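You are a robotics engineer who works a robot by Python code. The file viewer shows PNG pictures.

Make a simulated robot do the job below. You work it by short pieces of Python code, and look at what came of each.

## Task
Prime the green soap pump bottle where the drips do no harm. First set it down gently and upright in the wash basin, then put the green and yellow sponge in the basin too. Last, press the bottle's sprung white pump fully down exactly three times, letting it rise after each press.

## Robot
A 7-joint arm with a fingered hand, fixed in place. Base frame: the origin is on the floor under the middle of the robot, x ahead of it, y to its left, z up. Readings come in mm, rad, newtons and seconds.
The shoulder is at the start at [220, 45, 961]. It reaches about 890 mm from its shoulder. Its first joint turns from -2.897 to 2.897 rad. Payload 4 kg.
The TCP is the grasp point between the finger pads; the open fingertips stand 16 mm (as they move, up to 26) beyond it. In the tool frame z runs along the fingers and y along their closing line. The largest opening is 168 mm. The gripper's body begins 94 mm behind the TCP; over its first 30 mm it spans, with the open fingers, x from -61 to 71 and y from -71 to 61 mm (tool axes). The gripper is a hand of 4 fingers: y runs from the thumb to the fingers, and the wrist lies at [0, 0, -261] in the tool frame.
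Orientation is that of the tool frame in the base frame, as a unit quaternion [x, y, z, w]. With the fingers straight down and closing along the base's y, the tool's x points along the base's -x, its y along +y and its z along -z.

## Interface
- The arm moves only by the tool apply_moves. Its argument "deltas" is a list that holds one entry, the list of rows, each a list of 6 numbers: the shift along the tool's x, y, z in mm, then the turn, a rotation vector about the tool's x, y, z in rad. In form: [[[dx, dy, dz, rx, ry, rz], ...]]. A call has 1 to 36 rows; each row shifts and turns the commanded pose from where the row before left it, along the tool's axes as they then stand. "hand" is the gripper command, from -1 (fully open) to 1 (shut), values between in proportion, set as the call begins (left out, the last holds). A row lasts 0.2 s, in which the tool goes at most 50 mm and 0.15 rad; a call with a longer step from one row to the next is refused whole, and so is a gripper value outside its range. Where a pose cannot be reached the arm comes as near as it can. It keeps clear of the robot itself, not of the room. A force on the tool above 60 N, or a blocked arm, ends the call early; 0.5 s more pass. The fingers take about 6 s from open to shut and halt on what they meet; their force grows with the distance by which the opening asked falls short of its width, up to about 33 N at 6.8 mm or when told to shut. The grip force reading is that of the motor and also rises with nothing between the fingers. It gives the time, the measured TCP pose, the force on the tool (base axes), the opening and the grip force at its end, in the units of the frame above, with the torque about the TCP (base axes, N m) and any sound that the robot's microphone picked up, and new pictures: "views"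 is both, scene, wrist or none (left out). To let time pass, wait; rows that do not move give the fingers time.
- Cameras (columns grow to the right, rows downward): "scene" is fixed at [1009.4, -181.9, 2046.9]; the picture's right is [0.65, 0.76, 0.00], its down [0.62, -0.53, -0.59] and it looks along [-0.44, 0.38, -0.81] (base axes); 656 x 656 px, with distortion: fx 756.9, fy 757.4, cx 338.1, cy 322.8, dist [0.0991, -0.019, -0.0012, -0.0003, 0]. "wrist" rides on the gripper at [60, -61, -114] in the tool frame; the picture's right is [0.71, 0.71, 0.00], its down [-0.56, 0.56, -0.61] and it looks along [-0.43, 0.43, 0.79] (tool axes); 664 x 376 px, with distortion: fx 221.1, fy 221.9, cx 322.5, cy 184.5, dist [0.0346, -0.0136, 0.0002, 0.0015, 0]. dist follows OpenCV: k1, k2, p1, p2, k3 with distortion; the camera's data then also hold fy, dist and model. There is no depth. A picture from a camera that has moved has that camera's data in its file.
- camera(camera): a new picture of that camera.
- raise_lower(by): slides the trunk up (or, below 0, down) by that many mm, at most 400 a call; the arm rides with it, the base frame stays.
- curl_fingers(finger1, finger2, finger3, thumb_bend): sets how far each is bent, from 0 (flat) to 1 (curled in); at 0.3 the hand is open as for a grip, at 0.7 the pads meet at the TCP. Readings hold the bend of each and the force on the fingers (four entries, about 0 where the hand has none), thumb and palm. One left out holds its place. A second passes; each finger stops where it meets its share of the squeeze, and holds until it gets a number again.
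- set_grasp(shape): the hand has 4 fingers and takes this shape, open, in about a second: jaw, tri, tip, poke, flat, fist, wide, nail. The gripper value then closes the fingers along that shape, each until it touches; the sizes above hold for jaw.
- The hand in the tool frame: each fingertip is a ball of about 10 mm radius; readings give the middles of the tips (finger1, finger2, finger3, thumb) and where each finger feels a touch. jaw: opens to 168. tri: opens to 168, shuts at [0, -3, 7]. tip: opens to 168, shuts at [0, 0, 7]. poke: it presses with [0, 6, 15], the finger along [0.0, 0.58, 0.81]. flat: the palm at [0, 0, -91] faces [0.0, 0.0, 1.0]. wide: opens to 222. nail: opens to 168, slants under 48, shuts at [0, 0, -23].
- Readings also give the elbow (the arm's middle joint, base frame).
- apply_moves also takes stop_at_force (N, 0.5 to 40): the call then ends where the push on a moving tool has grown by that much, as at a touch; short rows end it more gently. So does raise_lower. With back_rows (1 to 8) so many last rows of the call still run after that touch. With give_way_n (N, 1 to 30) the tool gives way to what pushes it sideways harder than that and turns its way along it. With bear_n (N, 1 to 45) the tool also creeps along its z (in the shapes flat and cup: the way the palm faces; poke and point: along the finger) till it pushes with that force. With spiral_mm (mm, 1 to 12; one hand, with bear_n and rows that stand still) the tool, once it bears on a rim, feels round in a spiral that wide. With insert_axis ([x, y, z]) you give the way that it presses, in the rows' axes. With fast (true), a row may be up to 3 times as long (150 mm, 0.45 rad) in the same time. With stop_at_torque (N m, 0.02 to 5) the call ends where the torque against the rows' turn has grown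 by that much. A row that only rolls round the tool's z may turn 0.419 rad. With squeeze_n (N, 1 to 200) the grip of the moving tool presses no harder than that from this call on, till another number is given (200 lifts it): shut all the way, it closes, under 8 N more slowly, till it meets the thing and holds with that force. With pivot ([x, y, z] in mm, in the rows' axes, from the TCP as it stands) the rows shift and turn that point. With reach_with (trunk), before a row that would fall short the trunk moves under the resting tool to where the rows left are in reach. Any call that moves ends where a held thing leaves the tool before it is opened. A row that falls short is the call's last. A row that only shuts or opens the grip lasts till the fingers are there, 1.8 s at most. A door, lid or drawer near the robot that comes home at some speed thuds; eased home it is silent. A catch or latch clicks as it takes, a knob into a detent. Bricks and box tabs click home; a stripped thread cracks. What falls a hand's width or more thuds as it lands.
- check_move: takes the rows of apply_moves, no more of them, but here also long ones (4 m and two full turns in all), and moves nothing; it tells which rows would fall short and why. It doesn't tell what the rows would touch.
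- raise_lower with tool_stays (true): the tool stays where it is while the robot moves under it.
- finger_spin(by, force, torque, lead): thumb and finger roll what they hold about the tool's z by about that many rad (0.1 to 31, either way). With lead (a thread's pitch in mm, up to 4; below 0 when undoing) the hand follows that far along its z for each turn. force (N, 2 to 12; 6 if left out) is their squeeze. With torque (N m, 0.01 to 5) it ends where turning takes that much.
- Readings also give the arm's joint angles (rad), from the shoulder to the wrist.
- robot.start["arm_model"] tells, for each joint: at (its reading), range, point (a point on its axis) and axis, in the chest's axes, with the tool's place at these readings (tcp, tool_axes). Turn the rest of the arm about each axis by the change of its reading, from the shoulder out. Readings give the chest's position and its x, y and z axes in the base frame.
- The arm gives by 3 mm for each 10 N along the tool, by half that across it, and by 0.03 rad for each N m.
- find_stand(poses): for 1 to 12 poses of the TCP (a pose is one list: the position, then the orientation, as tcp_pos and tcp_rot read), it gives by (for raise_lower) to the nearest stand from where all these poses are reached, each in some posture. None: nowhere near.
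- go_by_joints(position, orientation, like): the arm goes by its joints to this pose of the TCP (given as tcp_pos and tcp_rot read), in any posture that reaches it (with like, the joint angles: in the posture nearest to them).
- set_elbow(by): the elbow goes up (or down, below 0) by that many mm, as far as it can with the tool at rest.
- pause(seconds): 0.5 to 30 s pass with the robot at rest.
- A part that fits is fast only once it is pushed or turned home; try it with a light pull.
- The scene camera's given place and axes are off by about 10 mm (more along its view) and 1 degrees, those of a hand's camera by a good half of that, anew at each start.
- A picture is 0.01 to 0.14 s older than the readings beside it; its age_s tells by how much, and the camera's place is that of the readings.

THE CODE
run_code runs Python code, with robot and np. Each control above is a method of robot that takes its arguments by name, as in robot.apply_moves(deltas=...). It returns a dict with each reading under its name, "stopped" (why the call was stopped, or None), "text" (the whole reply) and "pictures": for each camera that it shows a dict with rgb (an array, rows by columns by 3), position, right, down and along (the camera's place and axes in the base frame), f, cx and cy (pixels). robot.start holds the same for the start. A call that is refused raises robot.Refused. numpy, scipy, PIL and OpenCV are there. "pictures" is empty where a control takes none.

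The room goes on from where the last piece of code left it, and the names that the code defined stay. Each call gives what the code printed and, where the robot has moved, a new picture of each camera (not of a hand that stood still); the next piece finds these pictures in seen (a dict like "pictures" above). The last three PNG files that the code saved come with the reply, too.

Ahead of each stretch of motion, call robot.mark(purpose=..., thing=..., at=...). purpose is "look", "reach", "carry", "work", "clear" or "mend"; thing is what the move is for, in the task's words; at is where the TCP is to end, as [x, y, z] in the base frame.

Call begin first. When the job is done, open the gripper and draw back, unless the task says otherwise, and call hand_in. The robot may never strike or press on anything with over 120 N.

Request:
begin()

```text
The code runs in /workdir/runs/start0.
time_s: 0.0
tcp_pos: [395.7, 146.6, 1153.2]
tcp_rot: [0.0, 1.0, 0.0, -0.001]
contact_force: [-0.8, 0.3, 0.5]
moment: [0.01, 0.0, 0.02]
width: 167.8
finger_force: 0.1
shape: jaw
bend: [0.3, 0.3, 0.3, 0.3]
finger forces: [0.1, 0.0, 0.0, 0.0, 0.0, 0.0]
fingertips: [[93.5, -0.5, 6.8], [0.5, 92.3, 6.1], [-93.3, -0.3, 7.4], [-0.2, -92.6, 6.8]]
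joint angles: [-0.276, -0.246, -0.37, 1.649, 0.0, 1.864, -1.049]
elbow: [163.3, 15.2, 1296.9]
trunk travel left (down, up): [-524.0, 66.0]
chest position: [0.4, 0.5, 1041.1]
chest axes: [[1.0, 0.0004, 0.0], [-0.0004, 1.0, -0.0001], [0.0, 0.0001, 1.0]]
at 0 s; pictures: scene, wrist
```

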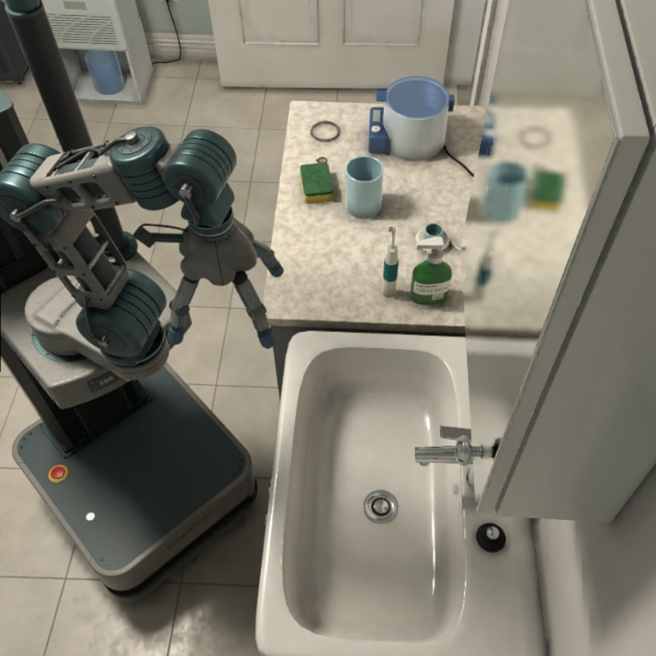

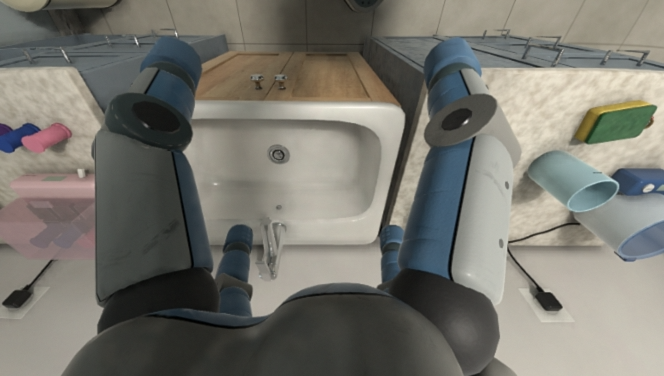

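```python
import cv2, json
from PIL import Image
S=robot.start
print(S.keys())
for k,v in S['pictures'].items():
    print(k,{a:b for a,b in v.items() if a!='rgb'})
print(S['arm_model'])
sc=S['pictures']['scene']; wr=S['pictures']['wrist']
def crop(p,box,s,name):
    im=Image.fromarray(p['rgb']).crop(box)
    im=im.resize((int(im.width*s),int(im.height*s)),Image.BICUBIC); im.save(name)
crop(sc,(260,60,520,360),4,'a.png')
crop(sc,(370,200,480,320),9,'b.png')
crop(wr,(0,0,664,376),2.4,'c.png')
```

```text
dict_keys(['stopped', 'text', 'time_s', 'tcp_pos', 'tcp_rot', 'contact_force', 'moment', 'width', 'finger_force', 'shape', 'bend', 'finger forces', 'fingertips', 'joint angles', 'elbow', 'trunk travel left (down, up)', 'chest position', 'chest axes', 'pictures', 'arm_model'])
scene {'position': array([1009.4, -181.9, 2046.9]), 'right': array([0.6504, 0.7596, 0.    ]), 'down': array([ 0.6159, -0.5273, -0.5853]), 'along': array([-0.4446,  0.3807, -0.8108]), 'f': 756.9, 'cx': 338.1, 'cy': 322.8, 'fy': 757.4, 'dist': array([ 0.0991, -0.019 , -0.0012, -0.0003,  0.    ]), 'model': 'radial', 'age_s': 0.038}
wrist {'position': array([ 334.4,   86.8, 1267.4]), 'right': array([-7.085e-01,  7.057e-01,  6.000e-04]), 'down': array([0.5566, 0.5583, 0.6152]), 'along': array([ 0.4339,  0.4362, -0.7884]), 'f': 221.1, 'cx': 322.5, 'cy': 184.5, 'fy': 221.9, 'dist': array([ 0.0346, -0.0136,  0.0002,  0.0015,  0.    ]), 'model': 'radial', 'age_s': 0.04}
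{'at': [-0.27646, -0.24644, -0.37071, 1.64916, 0.0, 1.86314, -1.04842], 'range': [[-2.86234, 2.86234], [-2.35619, 2.35619], [-1.46608, 2.05949], [0.03491, 2.56563], [-1.46608, 1.46608], [-2.00713, 2.00713], [-3.00197, 3.00197]], 'point': [[60.0, -0.1, -159.7], [219.7, 45.2, -79.7], [219.7, 45.2, 0.1], [166.4, 14.5, 257.6], [332.9, 110.5, 352.9], [395.0, 146.3, 374.5], [395.0, 146.3, 304.5]], 'axis': [[0.0, 0.0001, -1.0], [0.0, 0.0001, -1.0], [-0.4994, 0.8664, 0.0001], [-0.4994, 0.8664, 0.0001], [0.2496, 0.144, -0.9576], [-0.4994, 0.8664, 0.0001], [-0.0001, 0.0001, -1.0]], 'slides': [False, False, False, False, False, False, False], 'tcp': [395.0, 146.3, 113.7], 'tool_axes': [[-1.0, -0.0005, 0.0001], [-0.0005, 1.0, 0.0001], [-0.0001, 0.0001, -1.0]]}
at 0 s; pictures: a.png, b.png, c.png
```

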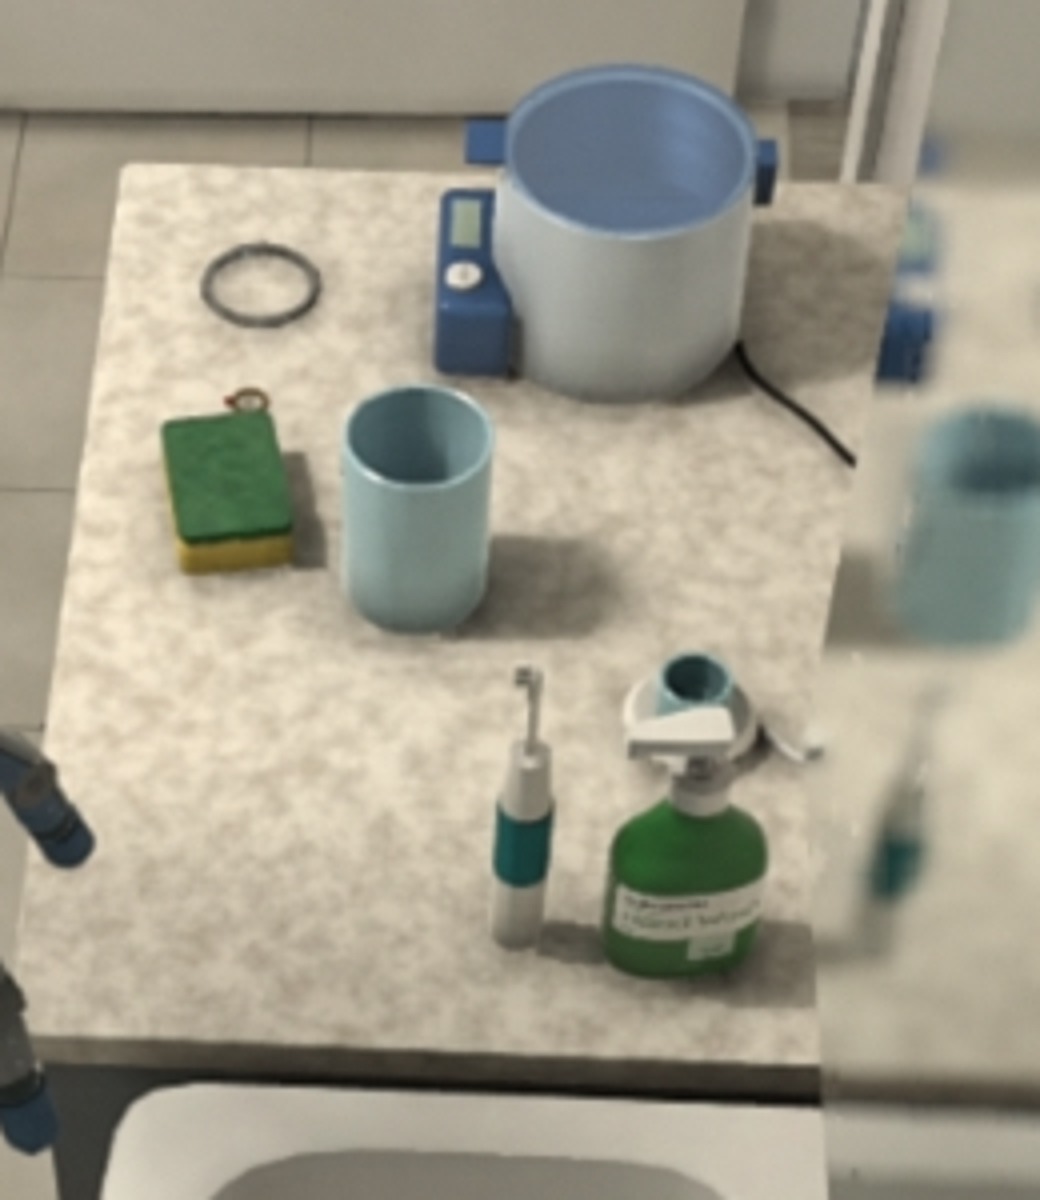

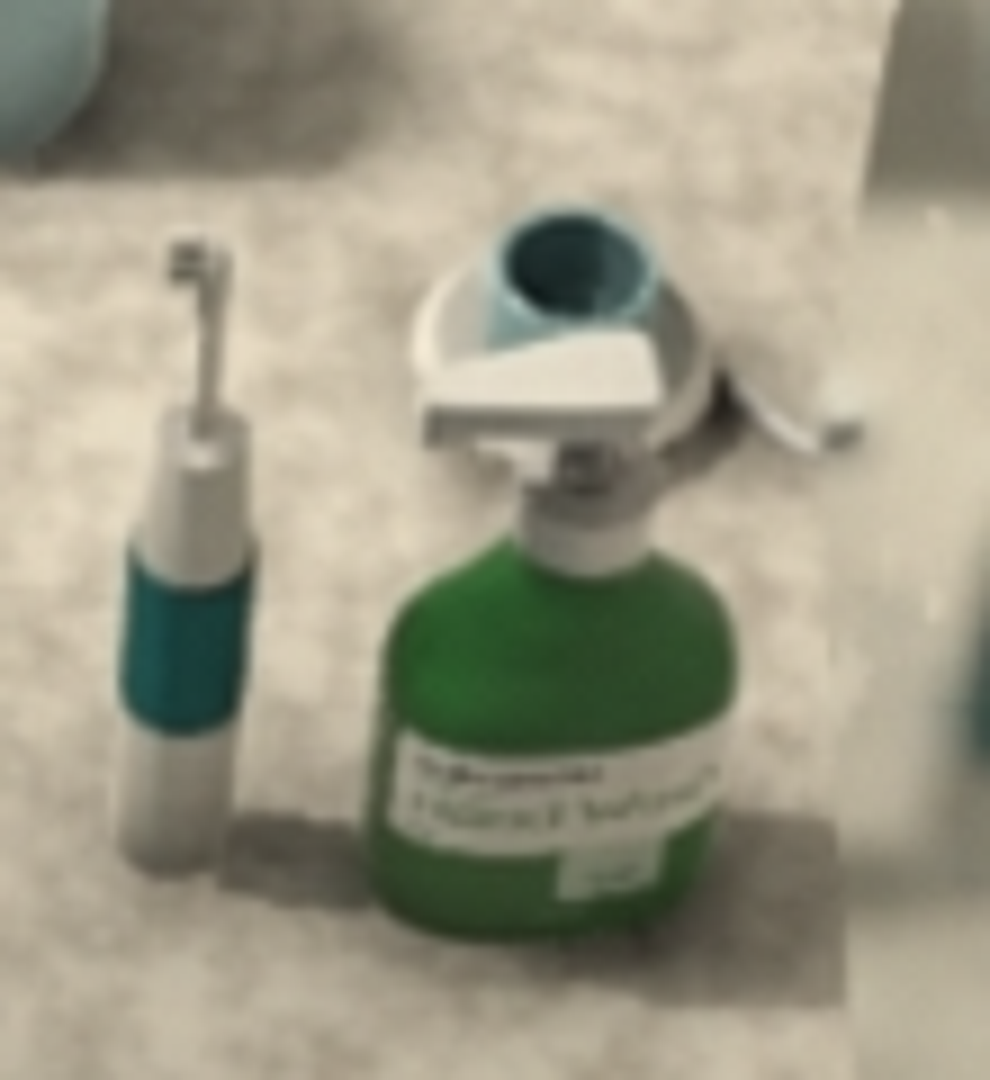

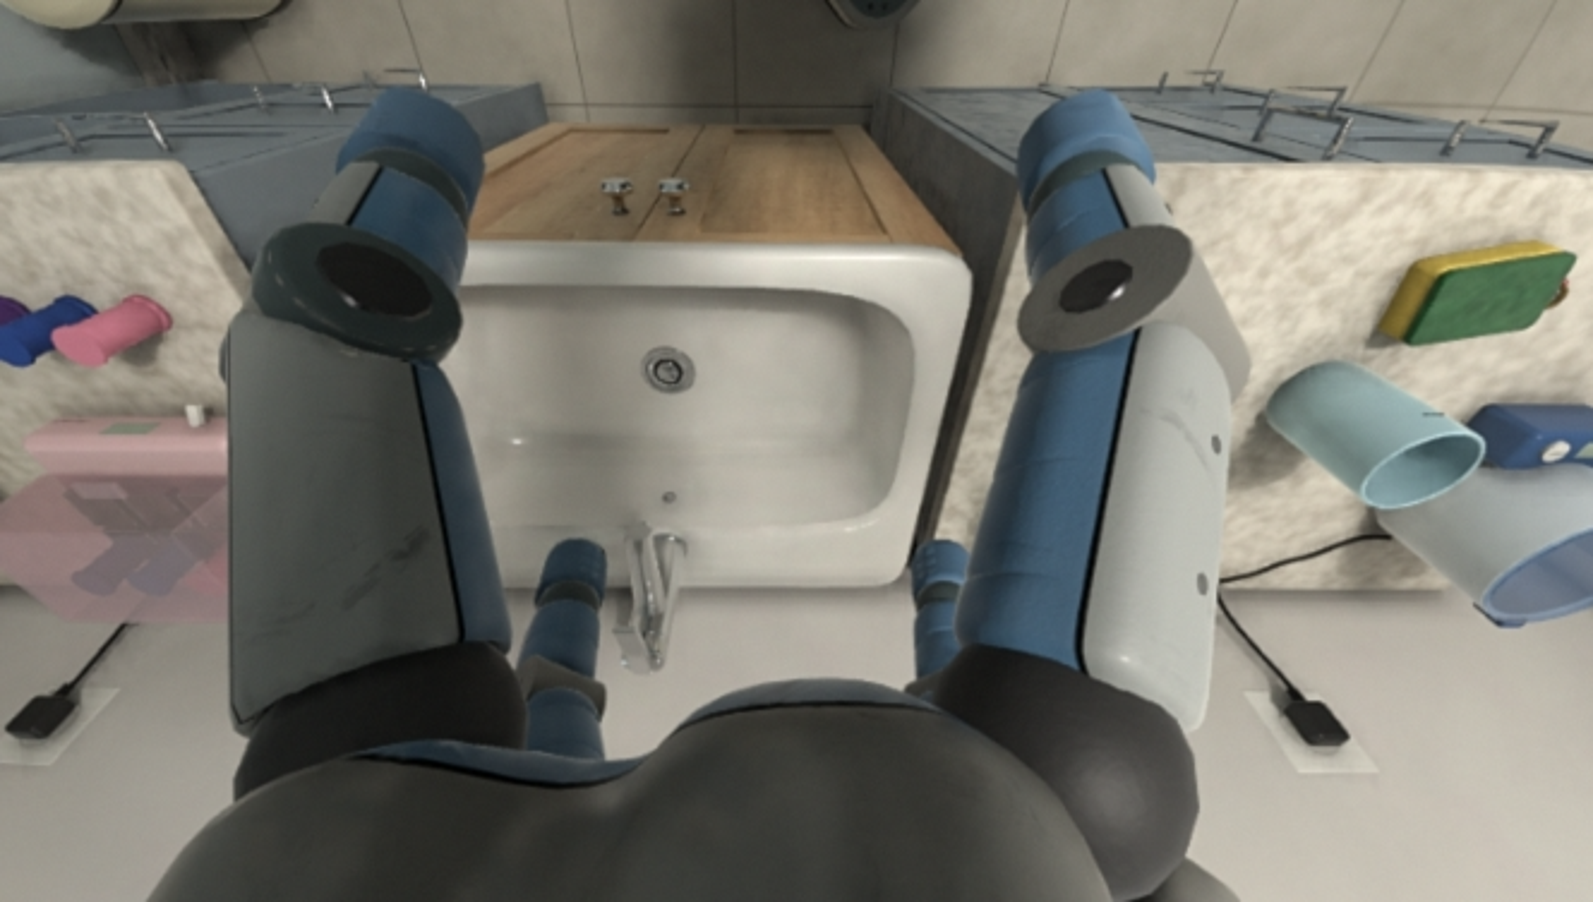

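```python
from scipy.spatial.transform import Rotation as Rot
np.set_printoptions(precision=1,suppress=True,linewidth=150)
def Kof(p): return np.array([[p['f'],0,p['cx']],[0,p['fy'],p['cy']],[0,0,1.]])
def Rof(p):
    M=np.array([p['right'],p['down'],p['along']],float).T
    U,_,Vt=np.linalg.svd(M); return U@Vt
def ray(p,uv):
    x=cv2.undistortPointsIter(np.array([[uv]],float),Kof(p),np.array(p['dist'],float),None,None,(3,100,1e-9))[0,0]
    d=Rof(p)@np.array([x[0],x[1],1.]); return np.array(p['position'],float),d/np.linalg.norm(d)
def proj(p,X):
    X=np.atleast_2d(X).astype(float); Xc=(X-p['position'])@Rof(p)
    return cv2.projectPoints(Xc,np.zeros(3),np.zeros(3),Kof(p),np.array(p['dist'],float))[0][:,0]
def onz(p,uv,z):
    o,d=ray(p,uv); return o+d*(z-o[2])/d[2]
def tri(*obs):
    A=np.zeros((3,3));b=np.zeros(3);rs=[ray(p,uv) for p,uv in obs]
    for o,d in rs:
        M=np.eye(3)-np.outer(d,d);A+=M;b+=M@o
    X=np.linalg.solve(A,b)
    return X,[round(float(np.linalg.norm(np.cross(X-o,d))),1) for o,d in rs]
def gridcrop(p,box,s,name,step=10,pts=None):
    from PIL import ImageDraw
    im=Image.fromarray(p['rgb']).crop(box)
    im=im.resize((int(im.width*s),int(im.height*s)),Image.BICUBIC); d=ImageDraw.Draw(im)
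    for x in range((box[0]//step+1)*step,box[2],step):
        X=(x-box[0]+.5)*s; d.line([X,0,X,8],fill='red'); d.text((X-8,10),str(x),fill='red')
        for y in range((box[1]//step+1)*step,box[3],step):
            Y=(y-box[1]+.5)*s; d.ellipse([X-1,Y-1,X+1,Y+1],fill='red')
    for y in range((box[1]//step+1)*step,box[3],step):
        Y=(y-box[1]+.5)*s; d.line([0,Y,8,Y],fill='red'); d.text((10,Y-5),str(y),fill='red')
    if pts is not None:
        for x,y in pts:
            X=(x-box[0]+.5)*s;Y=(y-box[1]+.5)*s; d.ellipse([X-2,Y-2,X+2,Y+2],fill='magenta')
    im.save(name)
def avgcam(name,n=12):
    ps=[robot.camera(camera=name)['pictures'][name] for i in range(n)]
    p=dict(ps[-1]); p['rgb']=np.mean([q['rgb'].astype(float) for q in ps],0).round().astype(np.uint8); return p
sc0=avgcam('scene',6); wr0=avgcam('wrist',6)
print(np.abs(sc0['rgb'].astype(float)-sc['rgb']).mean())
gridcrop(sc0,(290,140,400,230),10,'a.png')
gridcrop(wr0,(510,80,664,280),6,'b.png')
gridcrop(sc0,(240,300,560,656),3.2,'c.png',20)
```

```text
0.656187258328376
at 0 s; pictures: a.png, b.png, c.png
```

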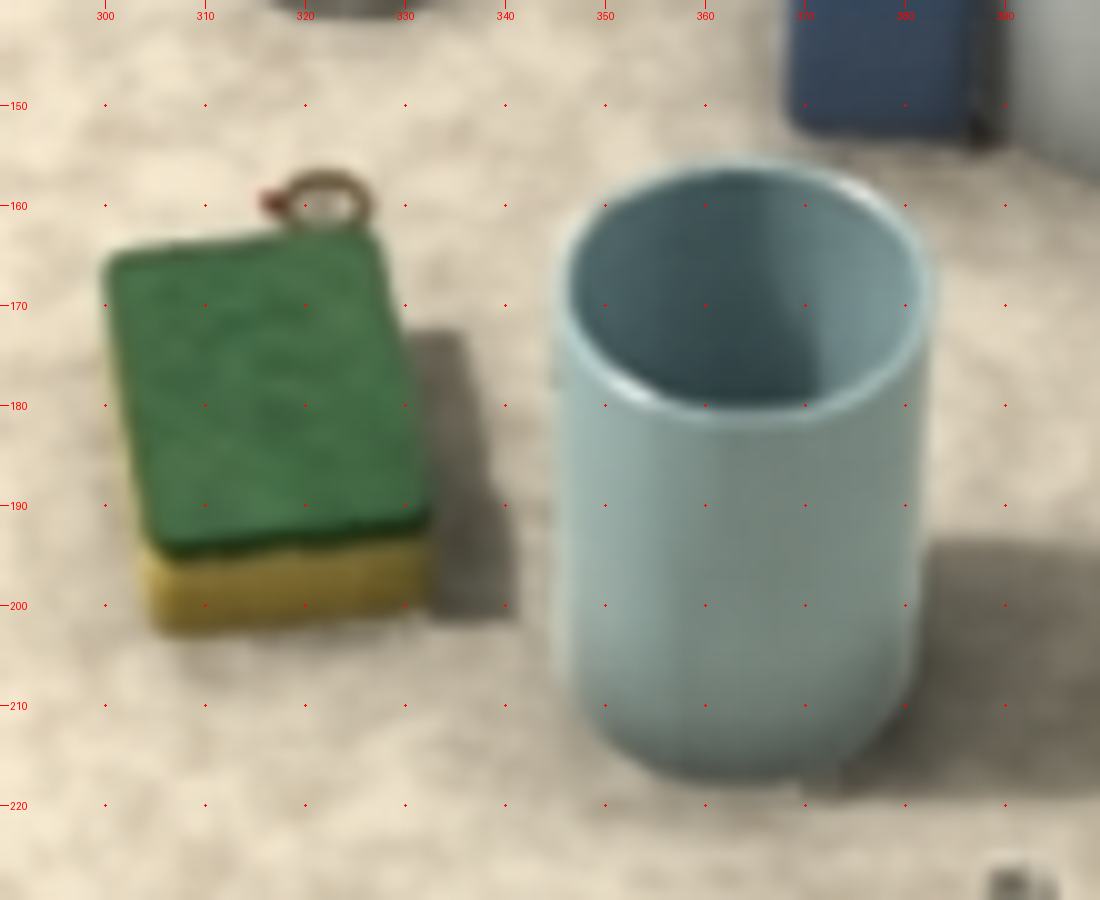

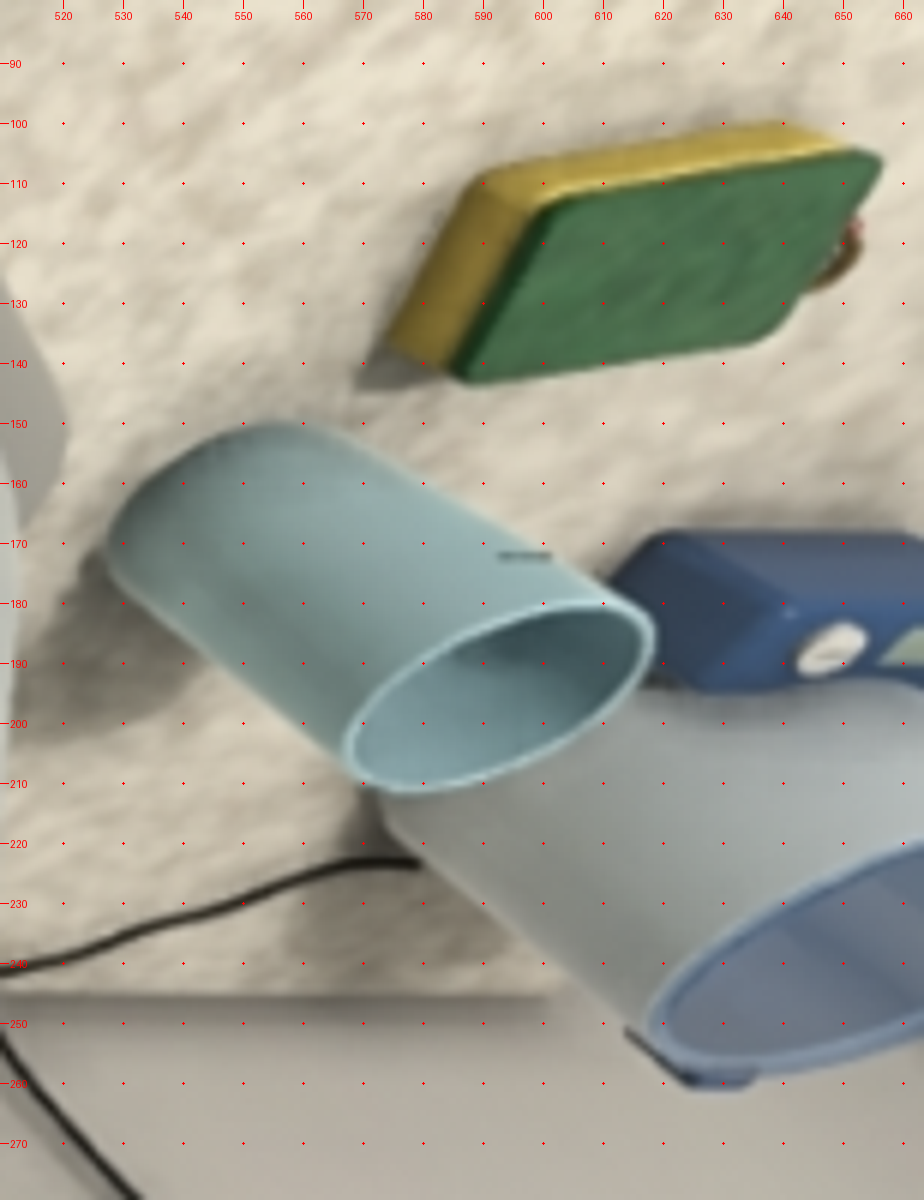

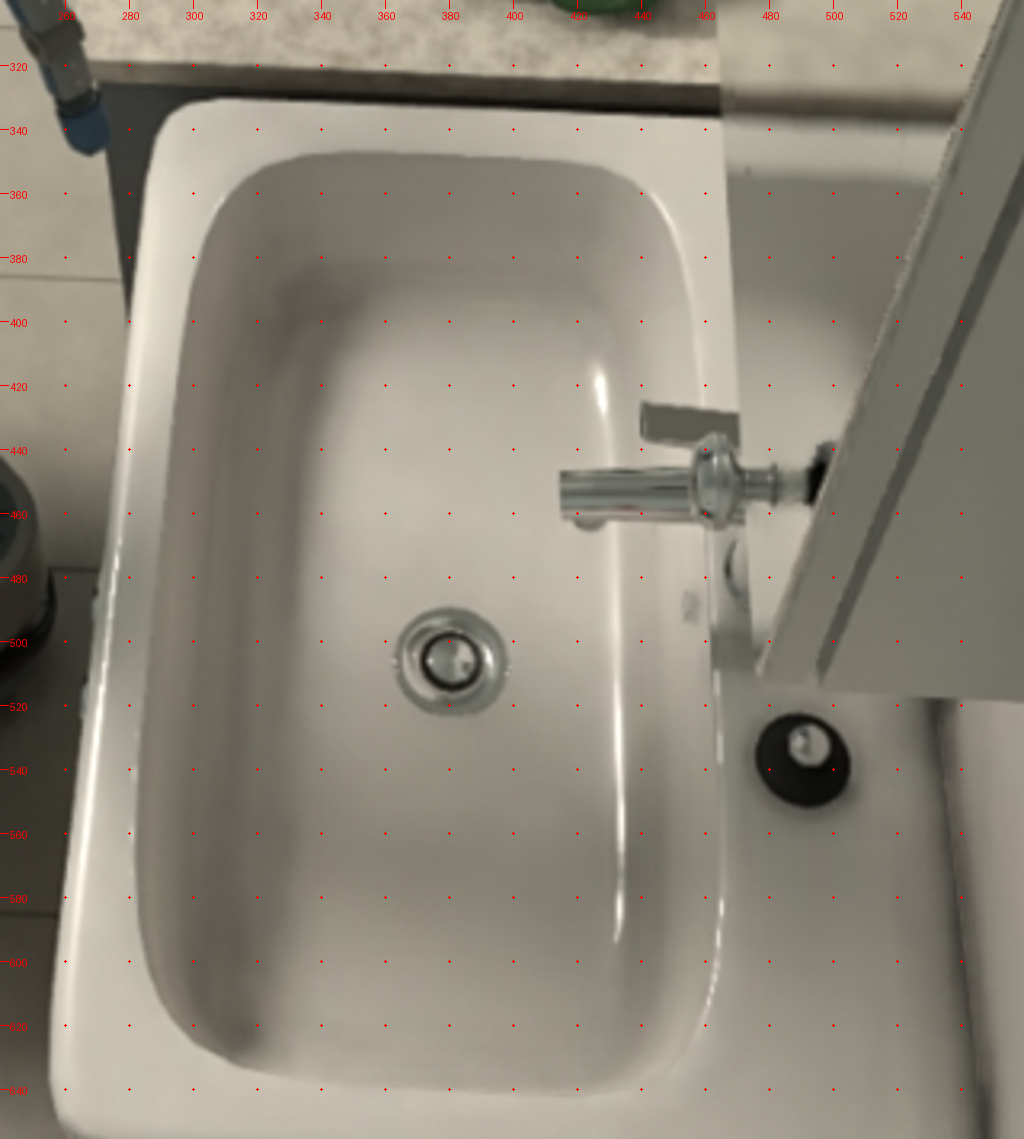

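```python
L={'drain':((380.7,506.2),(278,153.7)),
'sp_fl':((304.3,194),(601.5,112.5)),'sp_fr':((333,190),(586,144)),'sp_bl':((299.7,164.8),(658,104)),'sp_br':((327,161.8),(637.5,136.5)),
'cup':((364,168.4),(592.5,195.5)),'gem':((316.5,159.8),(652,117.3)),'knob':((375.3,128.3),(648,187.7)),'overflow':((455.3,489),(278.5,206.7))}
def room(X): X=np.asarray(X); return np.array([(X[...,0]+X[...,1])/2**.5,(X[...,1]-X[...,0])/2**.5,X[...,2]]).T
def base(U): U=np.asarray(U,float); return np.array([(U[...,0]-U[...,1])/2**.5,(U[...,0]+U[...,1])/2**.5,U[...,2]]).T
for k,(a,b) in L.items():
    X,e=tri((sc0,a),(wr0,b)); print(k,X,room(X),e)
R0=Rot.from_quat(S['tcp_rot']).as_matrix()
tips=np.array(S['fingertips'])@R0.T+S['tcp_pos']
print(proj(sc0,tips),proj(wr0,tips))
gridcrop(sc0,(130,200,310,360),6,'a.png',10,proj(sc0,tips))
gridcrop(wr0,(120,20,500,300),3.5,'b.png',20,proj(wr0,tips))
gridcrop(sc0,(370,210,480,320),10,'c.png',10)
```

```text
drain [647.5 226.5 720.9] [ 618.  -297.7  720.9] [4.0, 4.0]
sp_fl [ 98.9 508.3 909.4] [429.4 289.5 909.4] [10.6, 10.6]
sp_fr [127.8 562.3 907.8] [487.9 307.3 907.8] [10.8, 10.8]
sp_bl [ 24.  559.1 907.4] [412.3 378.3 907.4] [11.4, 11.4]
sp_br [ 57.4 607.6 909.3] [470.2 389.1 909.3] [12.0, 12.0]
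cup [175.1 605.8 974.4] [552.2 304.6 974.4] [11.3, 11.3]
gem [ 15.7 612.1 884.6] [444.  421.7 884.6] [11.4, 11.4]
knob [ 64.1 742.7 928.2] [570.5 479.8 928.2] [13.9, 13.9]
overflow [733.3 315.5 809.4] [ 741.6 -295.4  809.4] [6.5, 6.5]
[[201.1 269.7]
 [286.1 274.9]
 [276.  346.5]
 [185.2 340. ]] [[458.5  59.7]
 [398.8 237.8]
 [243.1 236.8]
 [183.6  62.2]]
at 0 s; pictures: a.png, b.png, c.png
```

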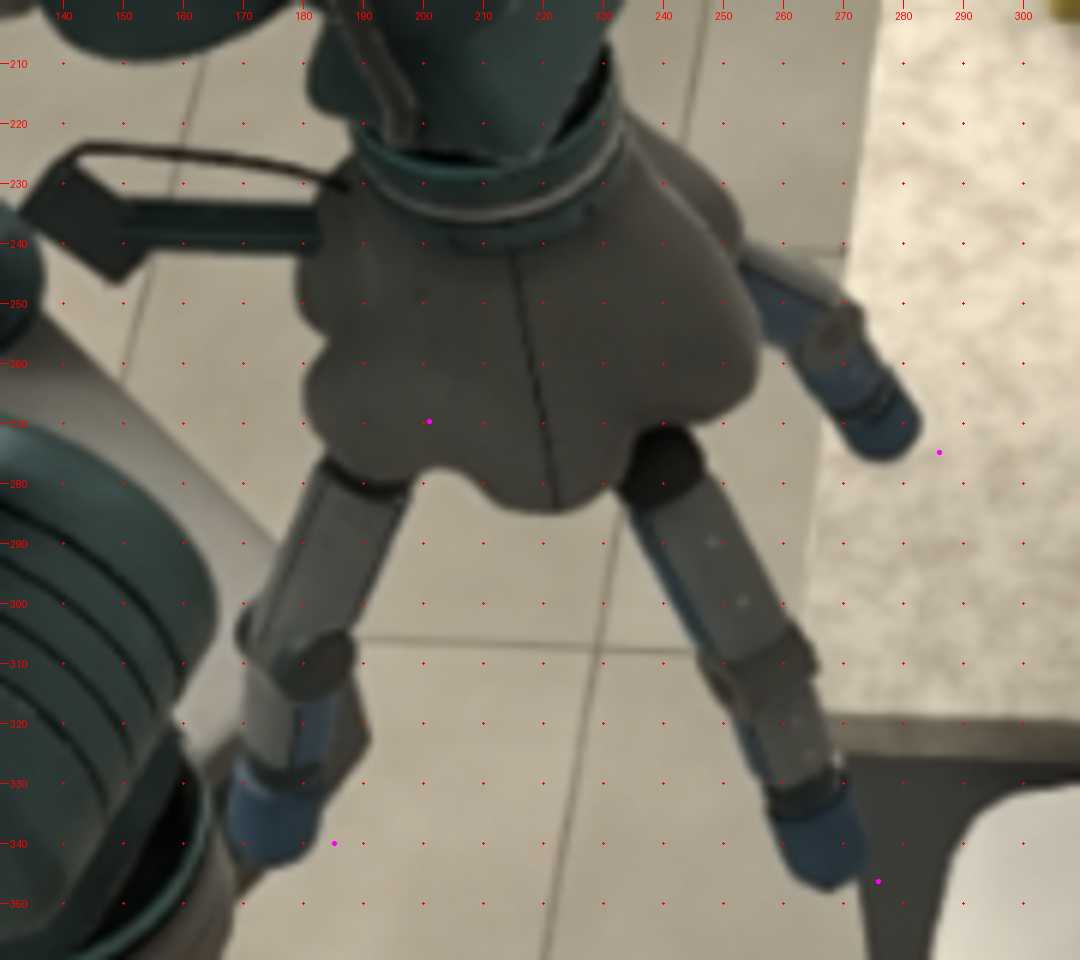

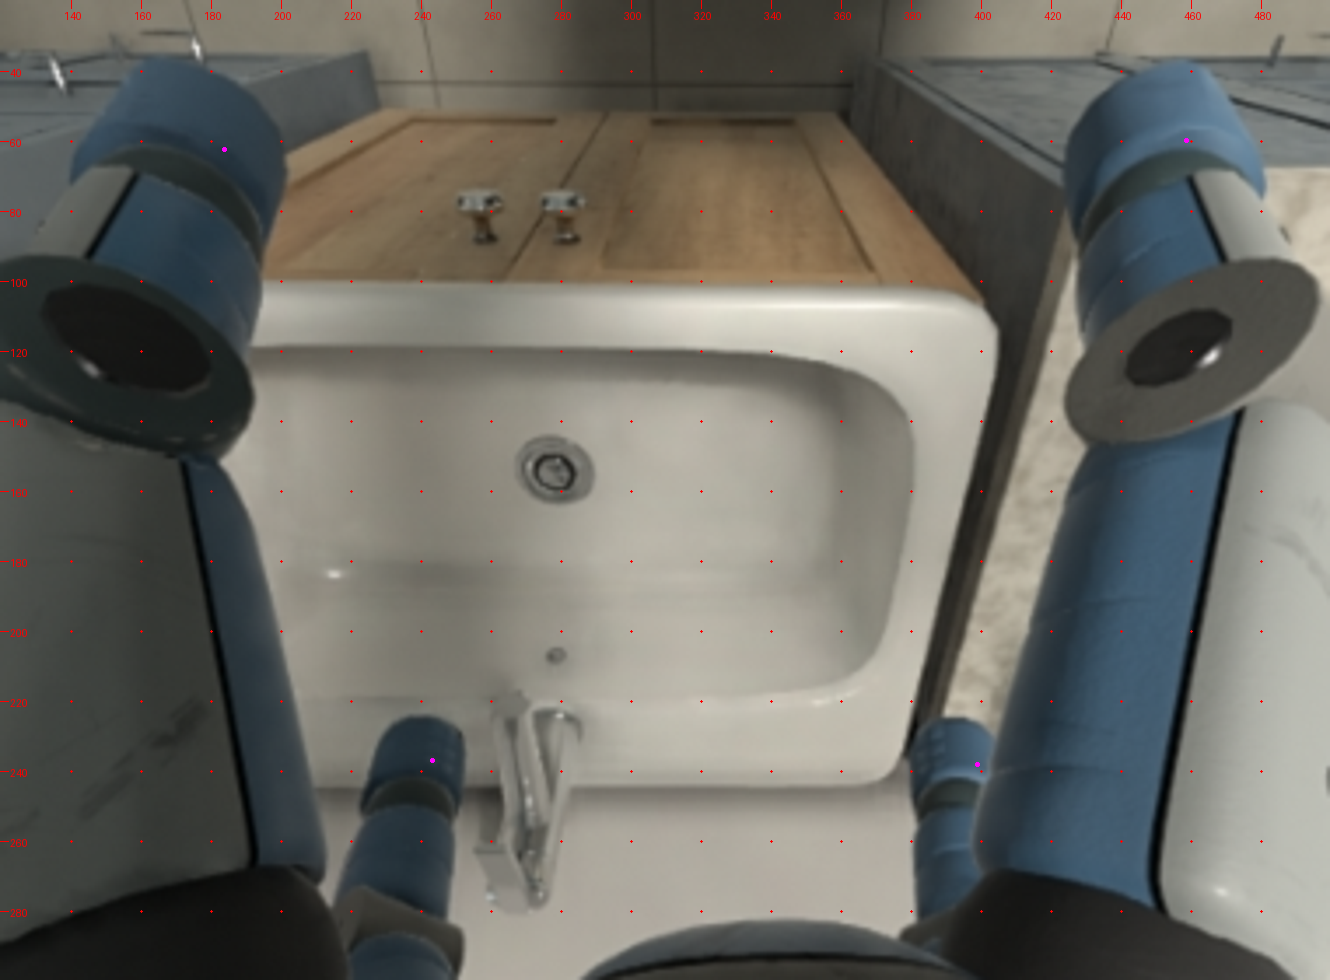

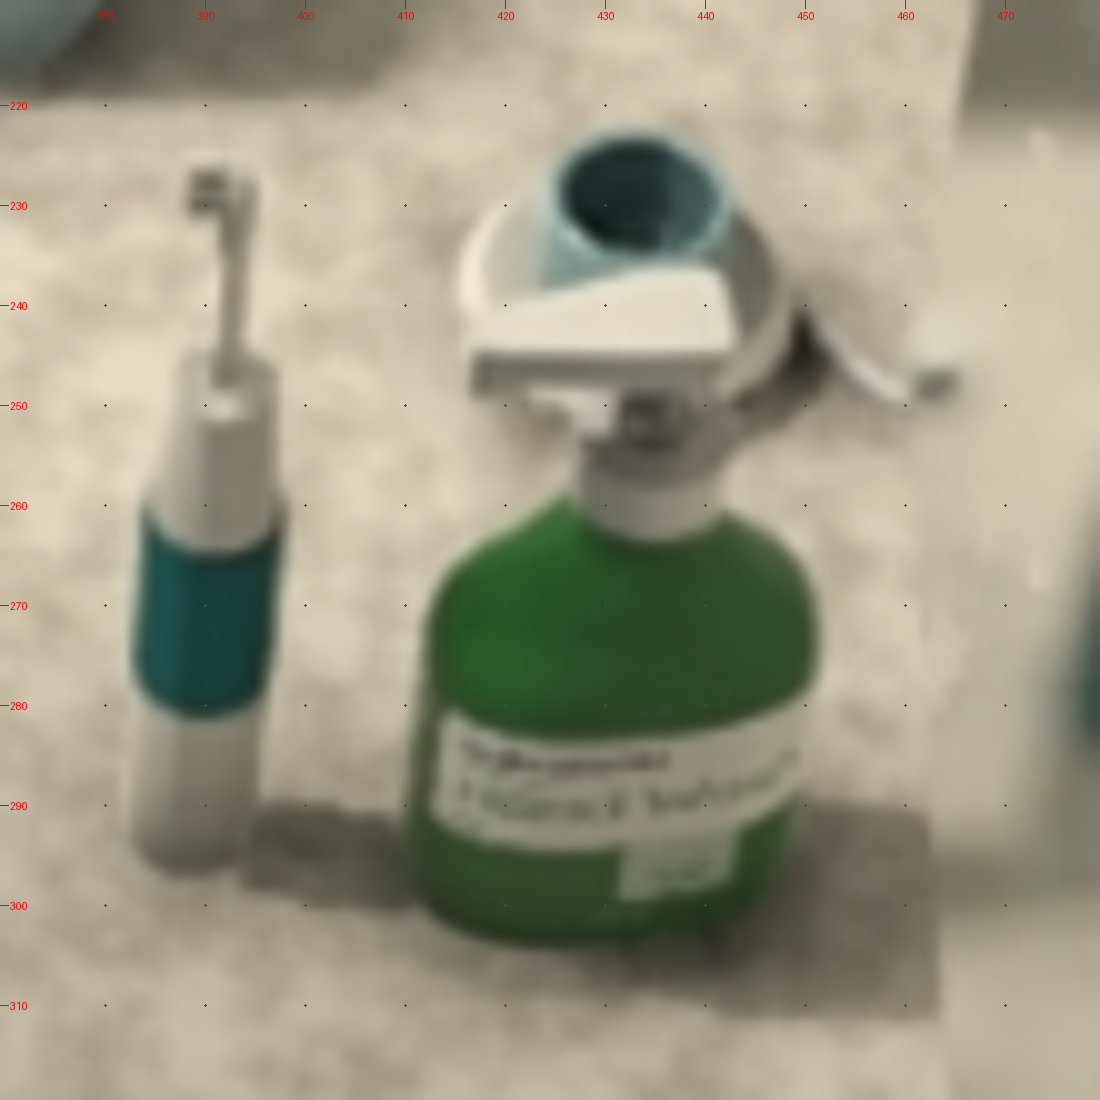

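```python
gridcrop(sc0,(430,0,656,330),4,'a.png',20)
gridcrop(sc0,(430,330,656,656),4,'b.png',20)
gridcrop(sc0,(200,40,510,340),4,'c.png',20)
```

```text
at 0 s; pictures: a.png, b.png, c.png
```

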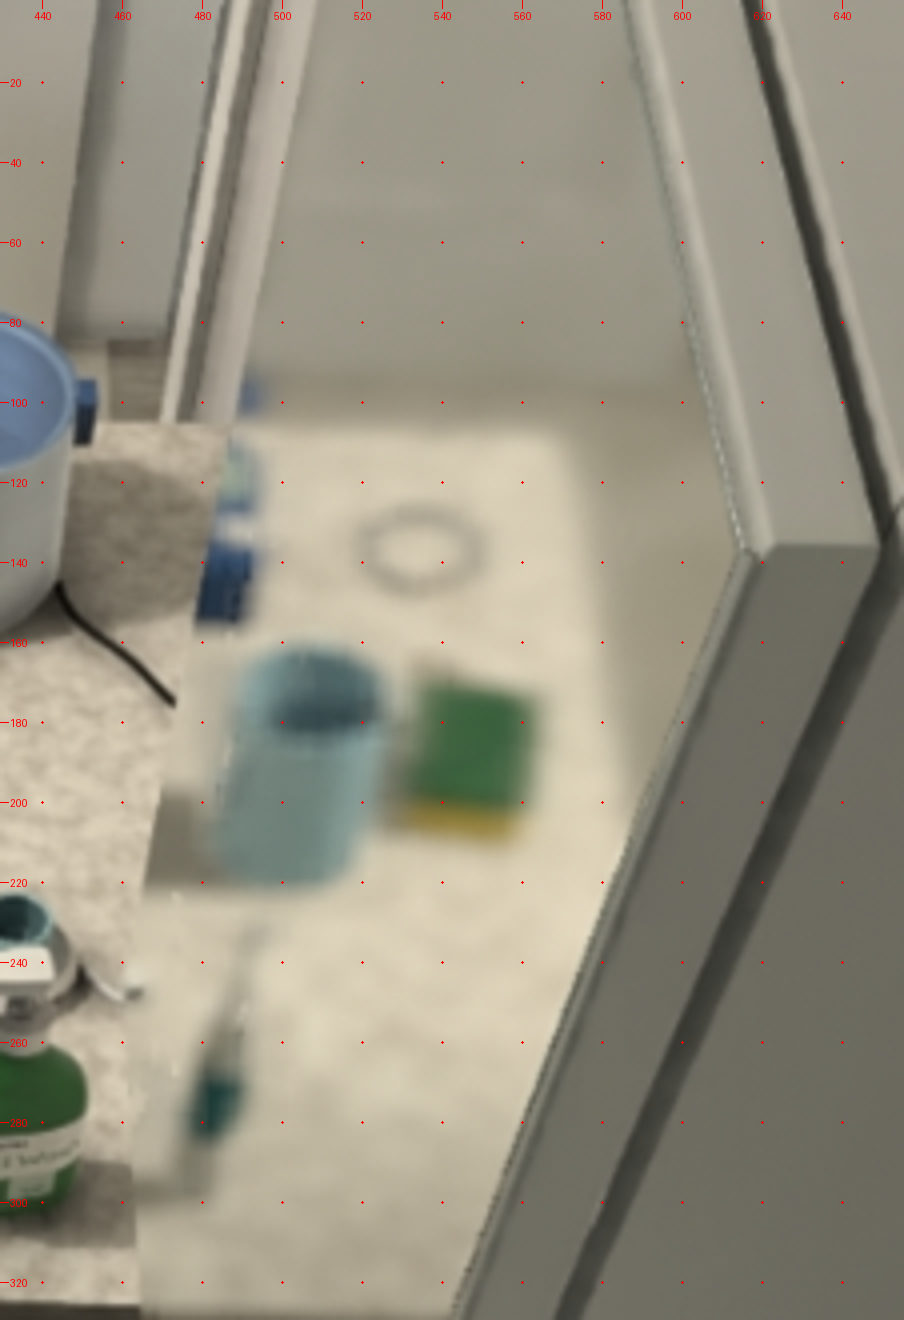

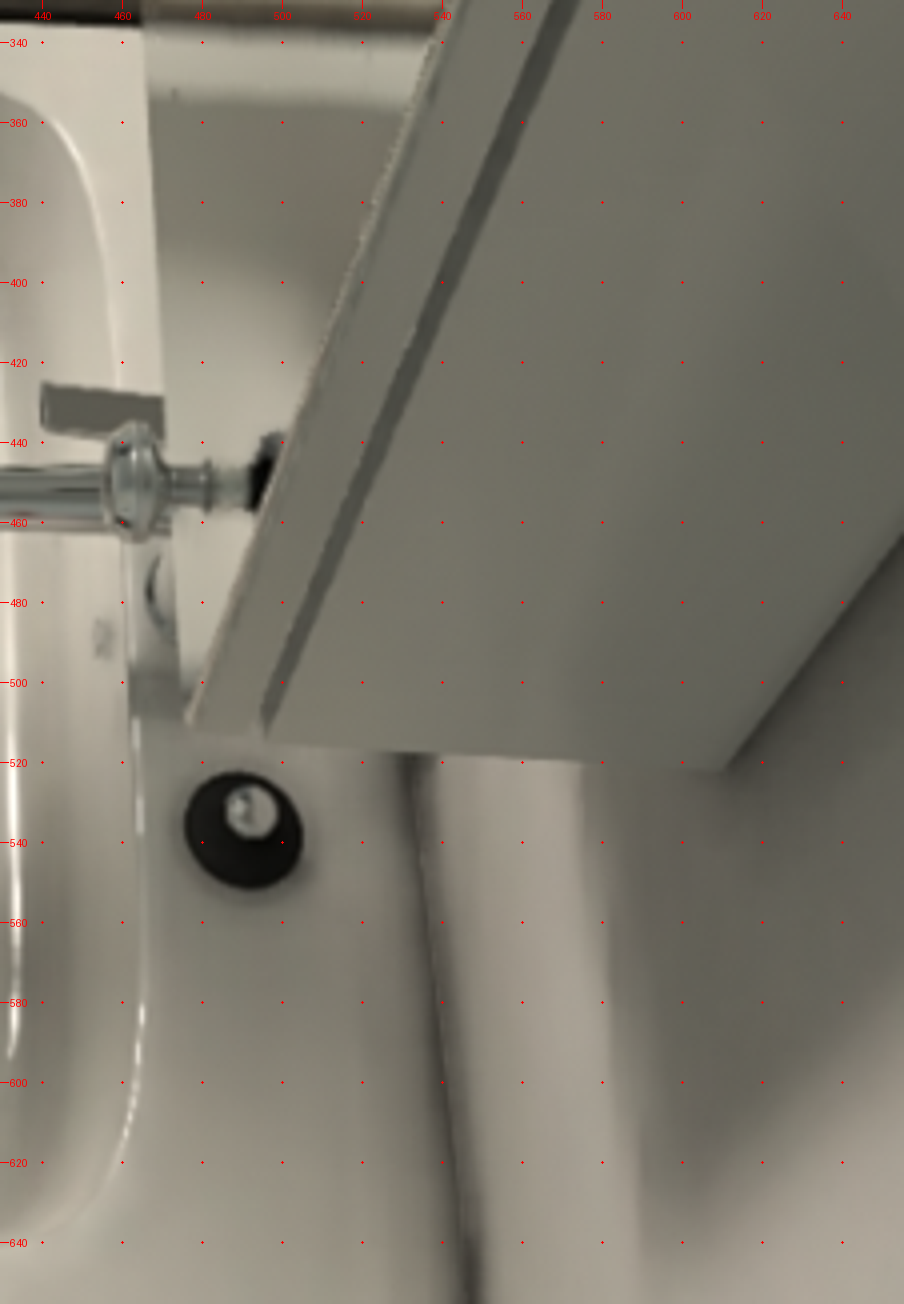

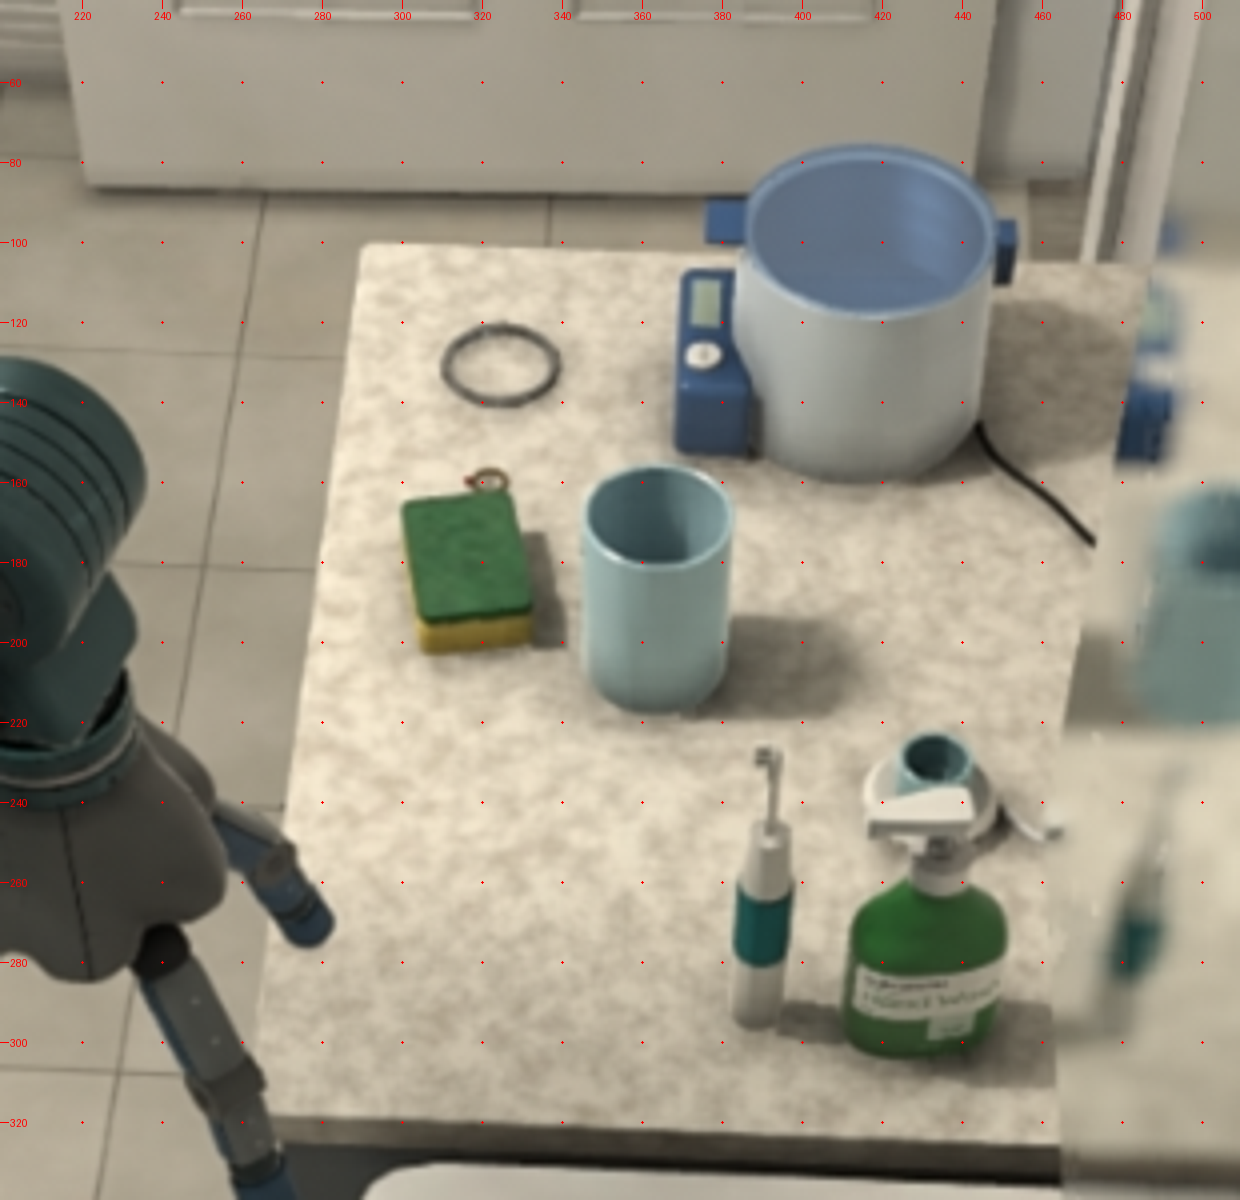

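```python
from scipy.optimize import least_squares
from scipy.ndimage import map_coordinates, gaussian_filter
def edgepts(p,a,b,n=8,w=3,mode='edge'):
    g=gaussian_filter(p['rgb'].astype(float).mean(2),0.6)
    a=np.array(a,float);b=np.array(b,float);t=(b-a)/np.linalg.norm(b-a);nn=np.array([-t[1],t[0]]);out=[]
    ss=np.arange(-w,w+.01,.1)
    for f in np.linspace(0,1,n):
        c=a+(b-a)*f
        pr=np.mean([map_coordinates(g,[(c[1]+k*t[1]+ss*nn[1]),(c[0]+k*t[0]+ss*nn[0])],order=3,mode='nearest') for k in (-2,-1,0,1,2)],0)
        i=np.argmax(np.abs(np.gradient(pr))) if mode=='edge' else np.argmin(pr)
        out.append(c+nn*ss[i])
    return np.array(out)
def corr(p,c):
    q=dict(p);R=Rof(p);q['position']=np.array(p['position'])+R@c[:3]
    R2=R@Rot.from_rotvec(np.radians(c[3:6])).as_matrix()
    q['right'],q['down'],q['along']=R2.T; return q
V={'s0':sc0,'w0':wr0}
PT={k:[('s0',a),('w0',b)] for k,(a,b) in L.items()}
KN=[('s0',(276.5,270),tips[1],1.),('s0',(267,341),tips[2],1.),('s0',(175,337),tips[3],1.),
    ('w0',(451,56),tips[0],3),('w0',(392,235),tips[1],1.5),('w0',(239,235),tips[2],1.5),('w0',(174,56),tips[3],3)]
# lines: (view, pts, axis, names of the two fixed coordinates)
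LN=[('s0',edgepts(sc0,(288.7,106),(270.8,243)),1,('uf','zc')),('s0',edgepts(sc0,(265.7,283),(263.7,299),3),1,('uf','zc')),
('w0',edgepts(wr0,(488,67.5),(655,70)),1,('uf','zc')),
('s0',edgepts(sc0,(274,319),(458,326)),0,('vn','zc')),('w0',edgepts(wr0,(422,104),(391,216),w=2.5),0,('vn','zc')),
('s0',np.vstack([edgepts(sc0,(295,100.4),(370,102.5),4),edgepts(sc0,(458,105),(466,105),2)]),0,('vf','zc')),
('w0',edgepts(wr0,(515,245.3),(596,245.5),5,2),1,('uw','zc')),
('s0',edgepts(sc0,(646,152),(498,504),10,4,'dark'),2,('ucg','vcn')),
('s0',edgepts(sc0,(265,92),(244,225),6,3,'dark'),1,('t1','0')),('s0',edgepts(sc0,(231,292),(222,350),3,3,'dark'),1,('t1','0')),
('s0',edgepts(sc0,(194,306),(242,308),4,3,'dark'),0,('t2','0')),
('s0',edgepts(sc0,(204,126.5),(282,128.7),4,3,'dark'),0,('t3','0')),
]
P0={'uf':370,'zc':880,'vn':20,'vf':620,'uw':860,'ucg':740,'vcn':-520,'t1':200,'t2':500,'t3':1400}
def BA(verbose=True,extra=None):
    names=list(P0); pk=list(PT)
    x0=np.r_[np.zeros(12),45.,[P0[n] for n in names],np.concatenate([tri(*[(V[v],uv) for v,uv in PT[k]])[0] for k in pk])]
    def res(x,show=False):
        C={v:corr(p,x[:6] if v[0]=='s' else x[6:12]) for v,p in V.items()}
        r=[x[:6]/[7,7,12,.7,.7,.7],x[6:12]/[4,4,6,.5,.5,.5]]
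        th=np.radians(x[12]);A=np.array([[np.cos(th),np.sin(th),0],[-np.sin(th),np.cos(th),0],[0,0,1]])
        P=dict(zip(names,x[13:13+len(names)]));P['0']=0
        r.append((x[13:13+len(names)]-x0[13:13+len(names)])/300)
        if extra: r.append(extra(P))
        XP=x[13+len(names):].reshape(-1,3)
        for k,X in zip(pk,XP):
            e=np.concatenate([proj(C[v],X)[0]-uv for v,uv in PT[k]]); r.append(e/.8)
            if show: print(k,room(X),e)
        for v,uv,X,s in KN:
            e=proj(C[v],X)[0]-uv; r.append(e/s)
            if show: print('kn',v,e)
        for v,pts,ax,nm in LN:
            X=np.zeros(3);X[[i for i in range(3) if i!=ax]]=[P[n] for n in nm];X=A.T@X
            n=np.cross(X-C[v]['position'],A[ax]);n/=np.linalg.norm(n)
            xx=cv2.undistortPoints(pts[:,None,:],Kof(C[v]),C[v]['dist'])[:,0];nc=Rof(C[v]).T@n
            e=(xx@nc[:2]+nc[2])/np.linalg.norm(nc[:2])*C[v]['f']; r.append(e/.8)
            if show: print(v,nm,e)
        if show: print(np.round(x[:13],2).tolist(),{k:round(float(v),1) for k,v in P.items()})
        return np.concatenate(r)
    s=least_squares(res,x0,loss='soft_l1',f_scale=2,x_scale='jac')
    if verbose: res(s.x,True)
    return s.x[:6],s.x[6:12],dict(zip(pk,s.x[13+len(names):].reshape(-1,3)))
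cs,cw,XP=BA()
```

```text
drain [ 628.3 -297.9  704.1] [-0.   0.   0.1  0.1]
sp_fl [443.6 326.7 873.4] [0.2 0.6 0.4 0.1]
sp_fr [504.5 340.  876.1] [0.1 0.3 0.2 0.1]
sp_bl [425.5 417.2 874.5] [-0.1 -0.1 -0.1 -0. ]
sp_br [486.  424.2 879. ] [0.  0.1 0.  0. ]
cup [569.9 329.1 951.9] [-0.1 -0.2 -0.1 -0. ]
gem [458.6 461.2 851.7] [-0.2 -0.4 -0.3 -0. ]
knob [589.5 510.5 903.5] [-0. -0. -0. -0.]
overflow [ 754.2 -296.8  794.8] [-0.1  0.1  0.1  0.1]
kn s0 [-0.5 -0.3]
kn s0 [0.  0.5]
kn s0 [0.5 0.1]
kn w0 [-0.5  0.4]
kn w0 [1.4 0.5]
kn w0 [-1.2 -0.8]
kn w0 [1.3 1.1]
s0 ('uf', 'zc') [-0.  -0.1 -0.   0.1  0.1  0.2  0.3  0.2]
s0 ('uf', 'zc') [ 0.2  0.1 -1.9]
w0 ('uf', 'zc') [ 0.1  0.2  0.   0.1 -0.1 -0.3 -0.1  0.2]
s0 ('vn', 'zc') [ 0.1 -0.1 -0.1  0.1  0.1  0.1  0.2  0.2]
w0 ('vn', 'zc') [-0.  -0.2 -0.2 -0.2  0.1  0.1 -0.   0.1]
s0 ('vf', 'zc') [-0.3 -0.2  0.   0.1  0.3  0.1]
w0 ('uw', 'zc') [-0.2  0.1  0.1 -0.1 -0. ]
s0 ('ucg', 'vcn') [ 0.1 -0.  -0.1 -0.3 -0.3 -0.6  0.8  0.7  0.3 -0.2]
s0 ('t1', '0') [-0.   0.1 -0.   0.   0.1 -1.9]
s0 ('t1', '0') [0.2 0.4 0.4]
s0 ('t2', '0') [-0.1  0.   0.   0.1]
s0 ('t3', '0') [ 2.7 -0.5 -0.5 -0.4]
[7.61, 8.7, 5.99, -0.04, 0.27, 1.26, 3.39, 1.73, 0.01, -0.09, 0.26, -0.18, 45.13] {'uf': 379.2, 'zc': 836.5, 'vn': 21.2, 'vf': 681.2, 'uw': 870.2, 'ucg': 737.4, 'vcn': -518.9, 't1': 122.0, 't2': 663.9, 't3': 1565.9, '0': 0.0}
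at 0 s; pictures: none, as the robot has not moved
```

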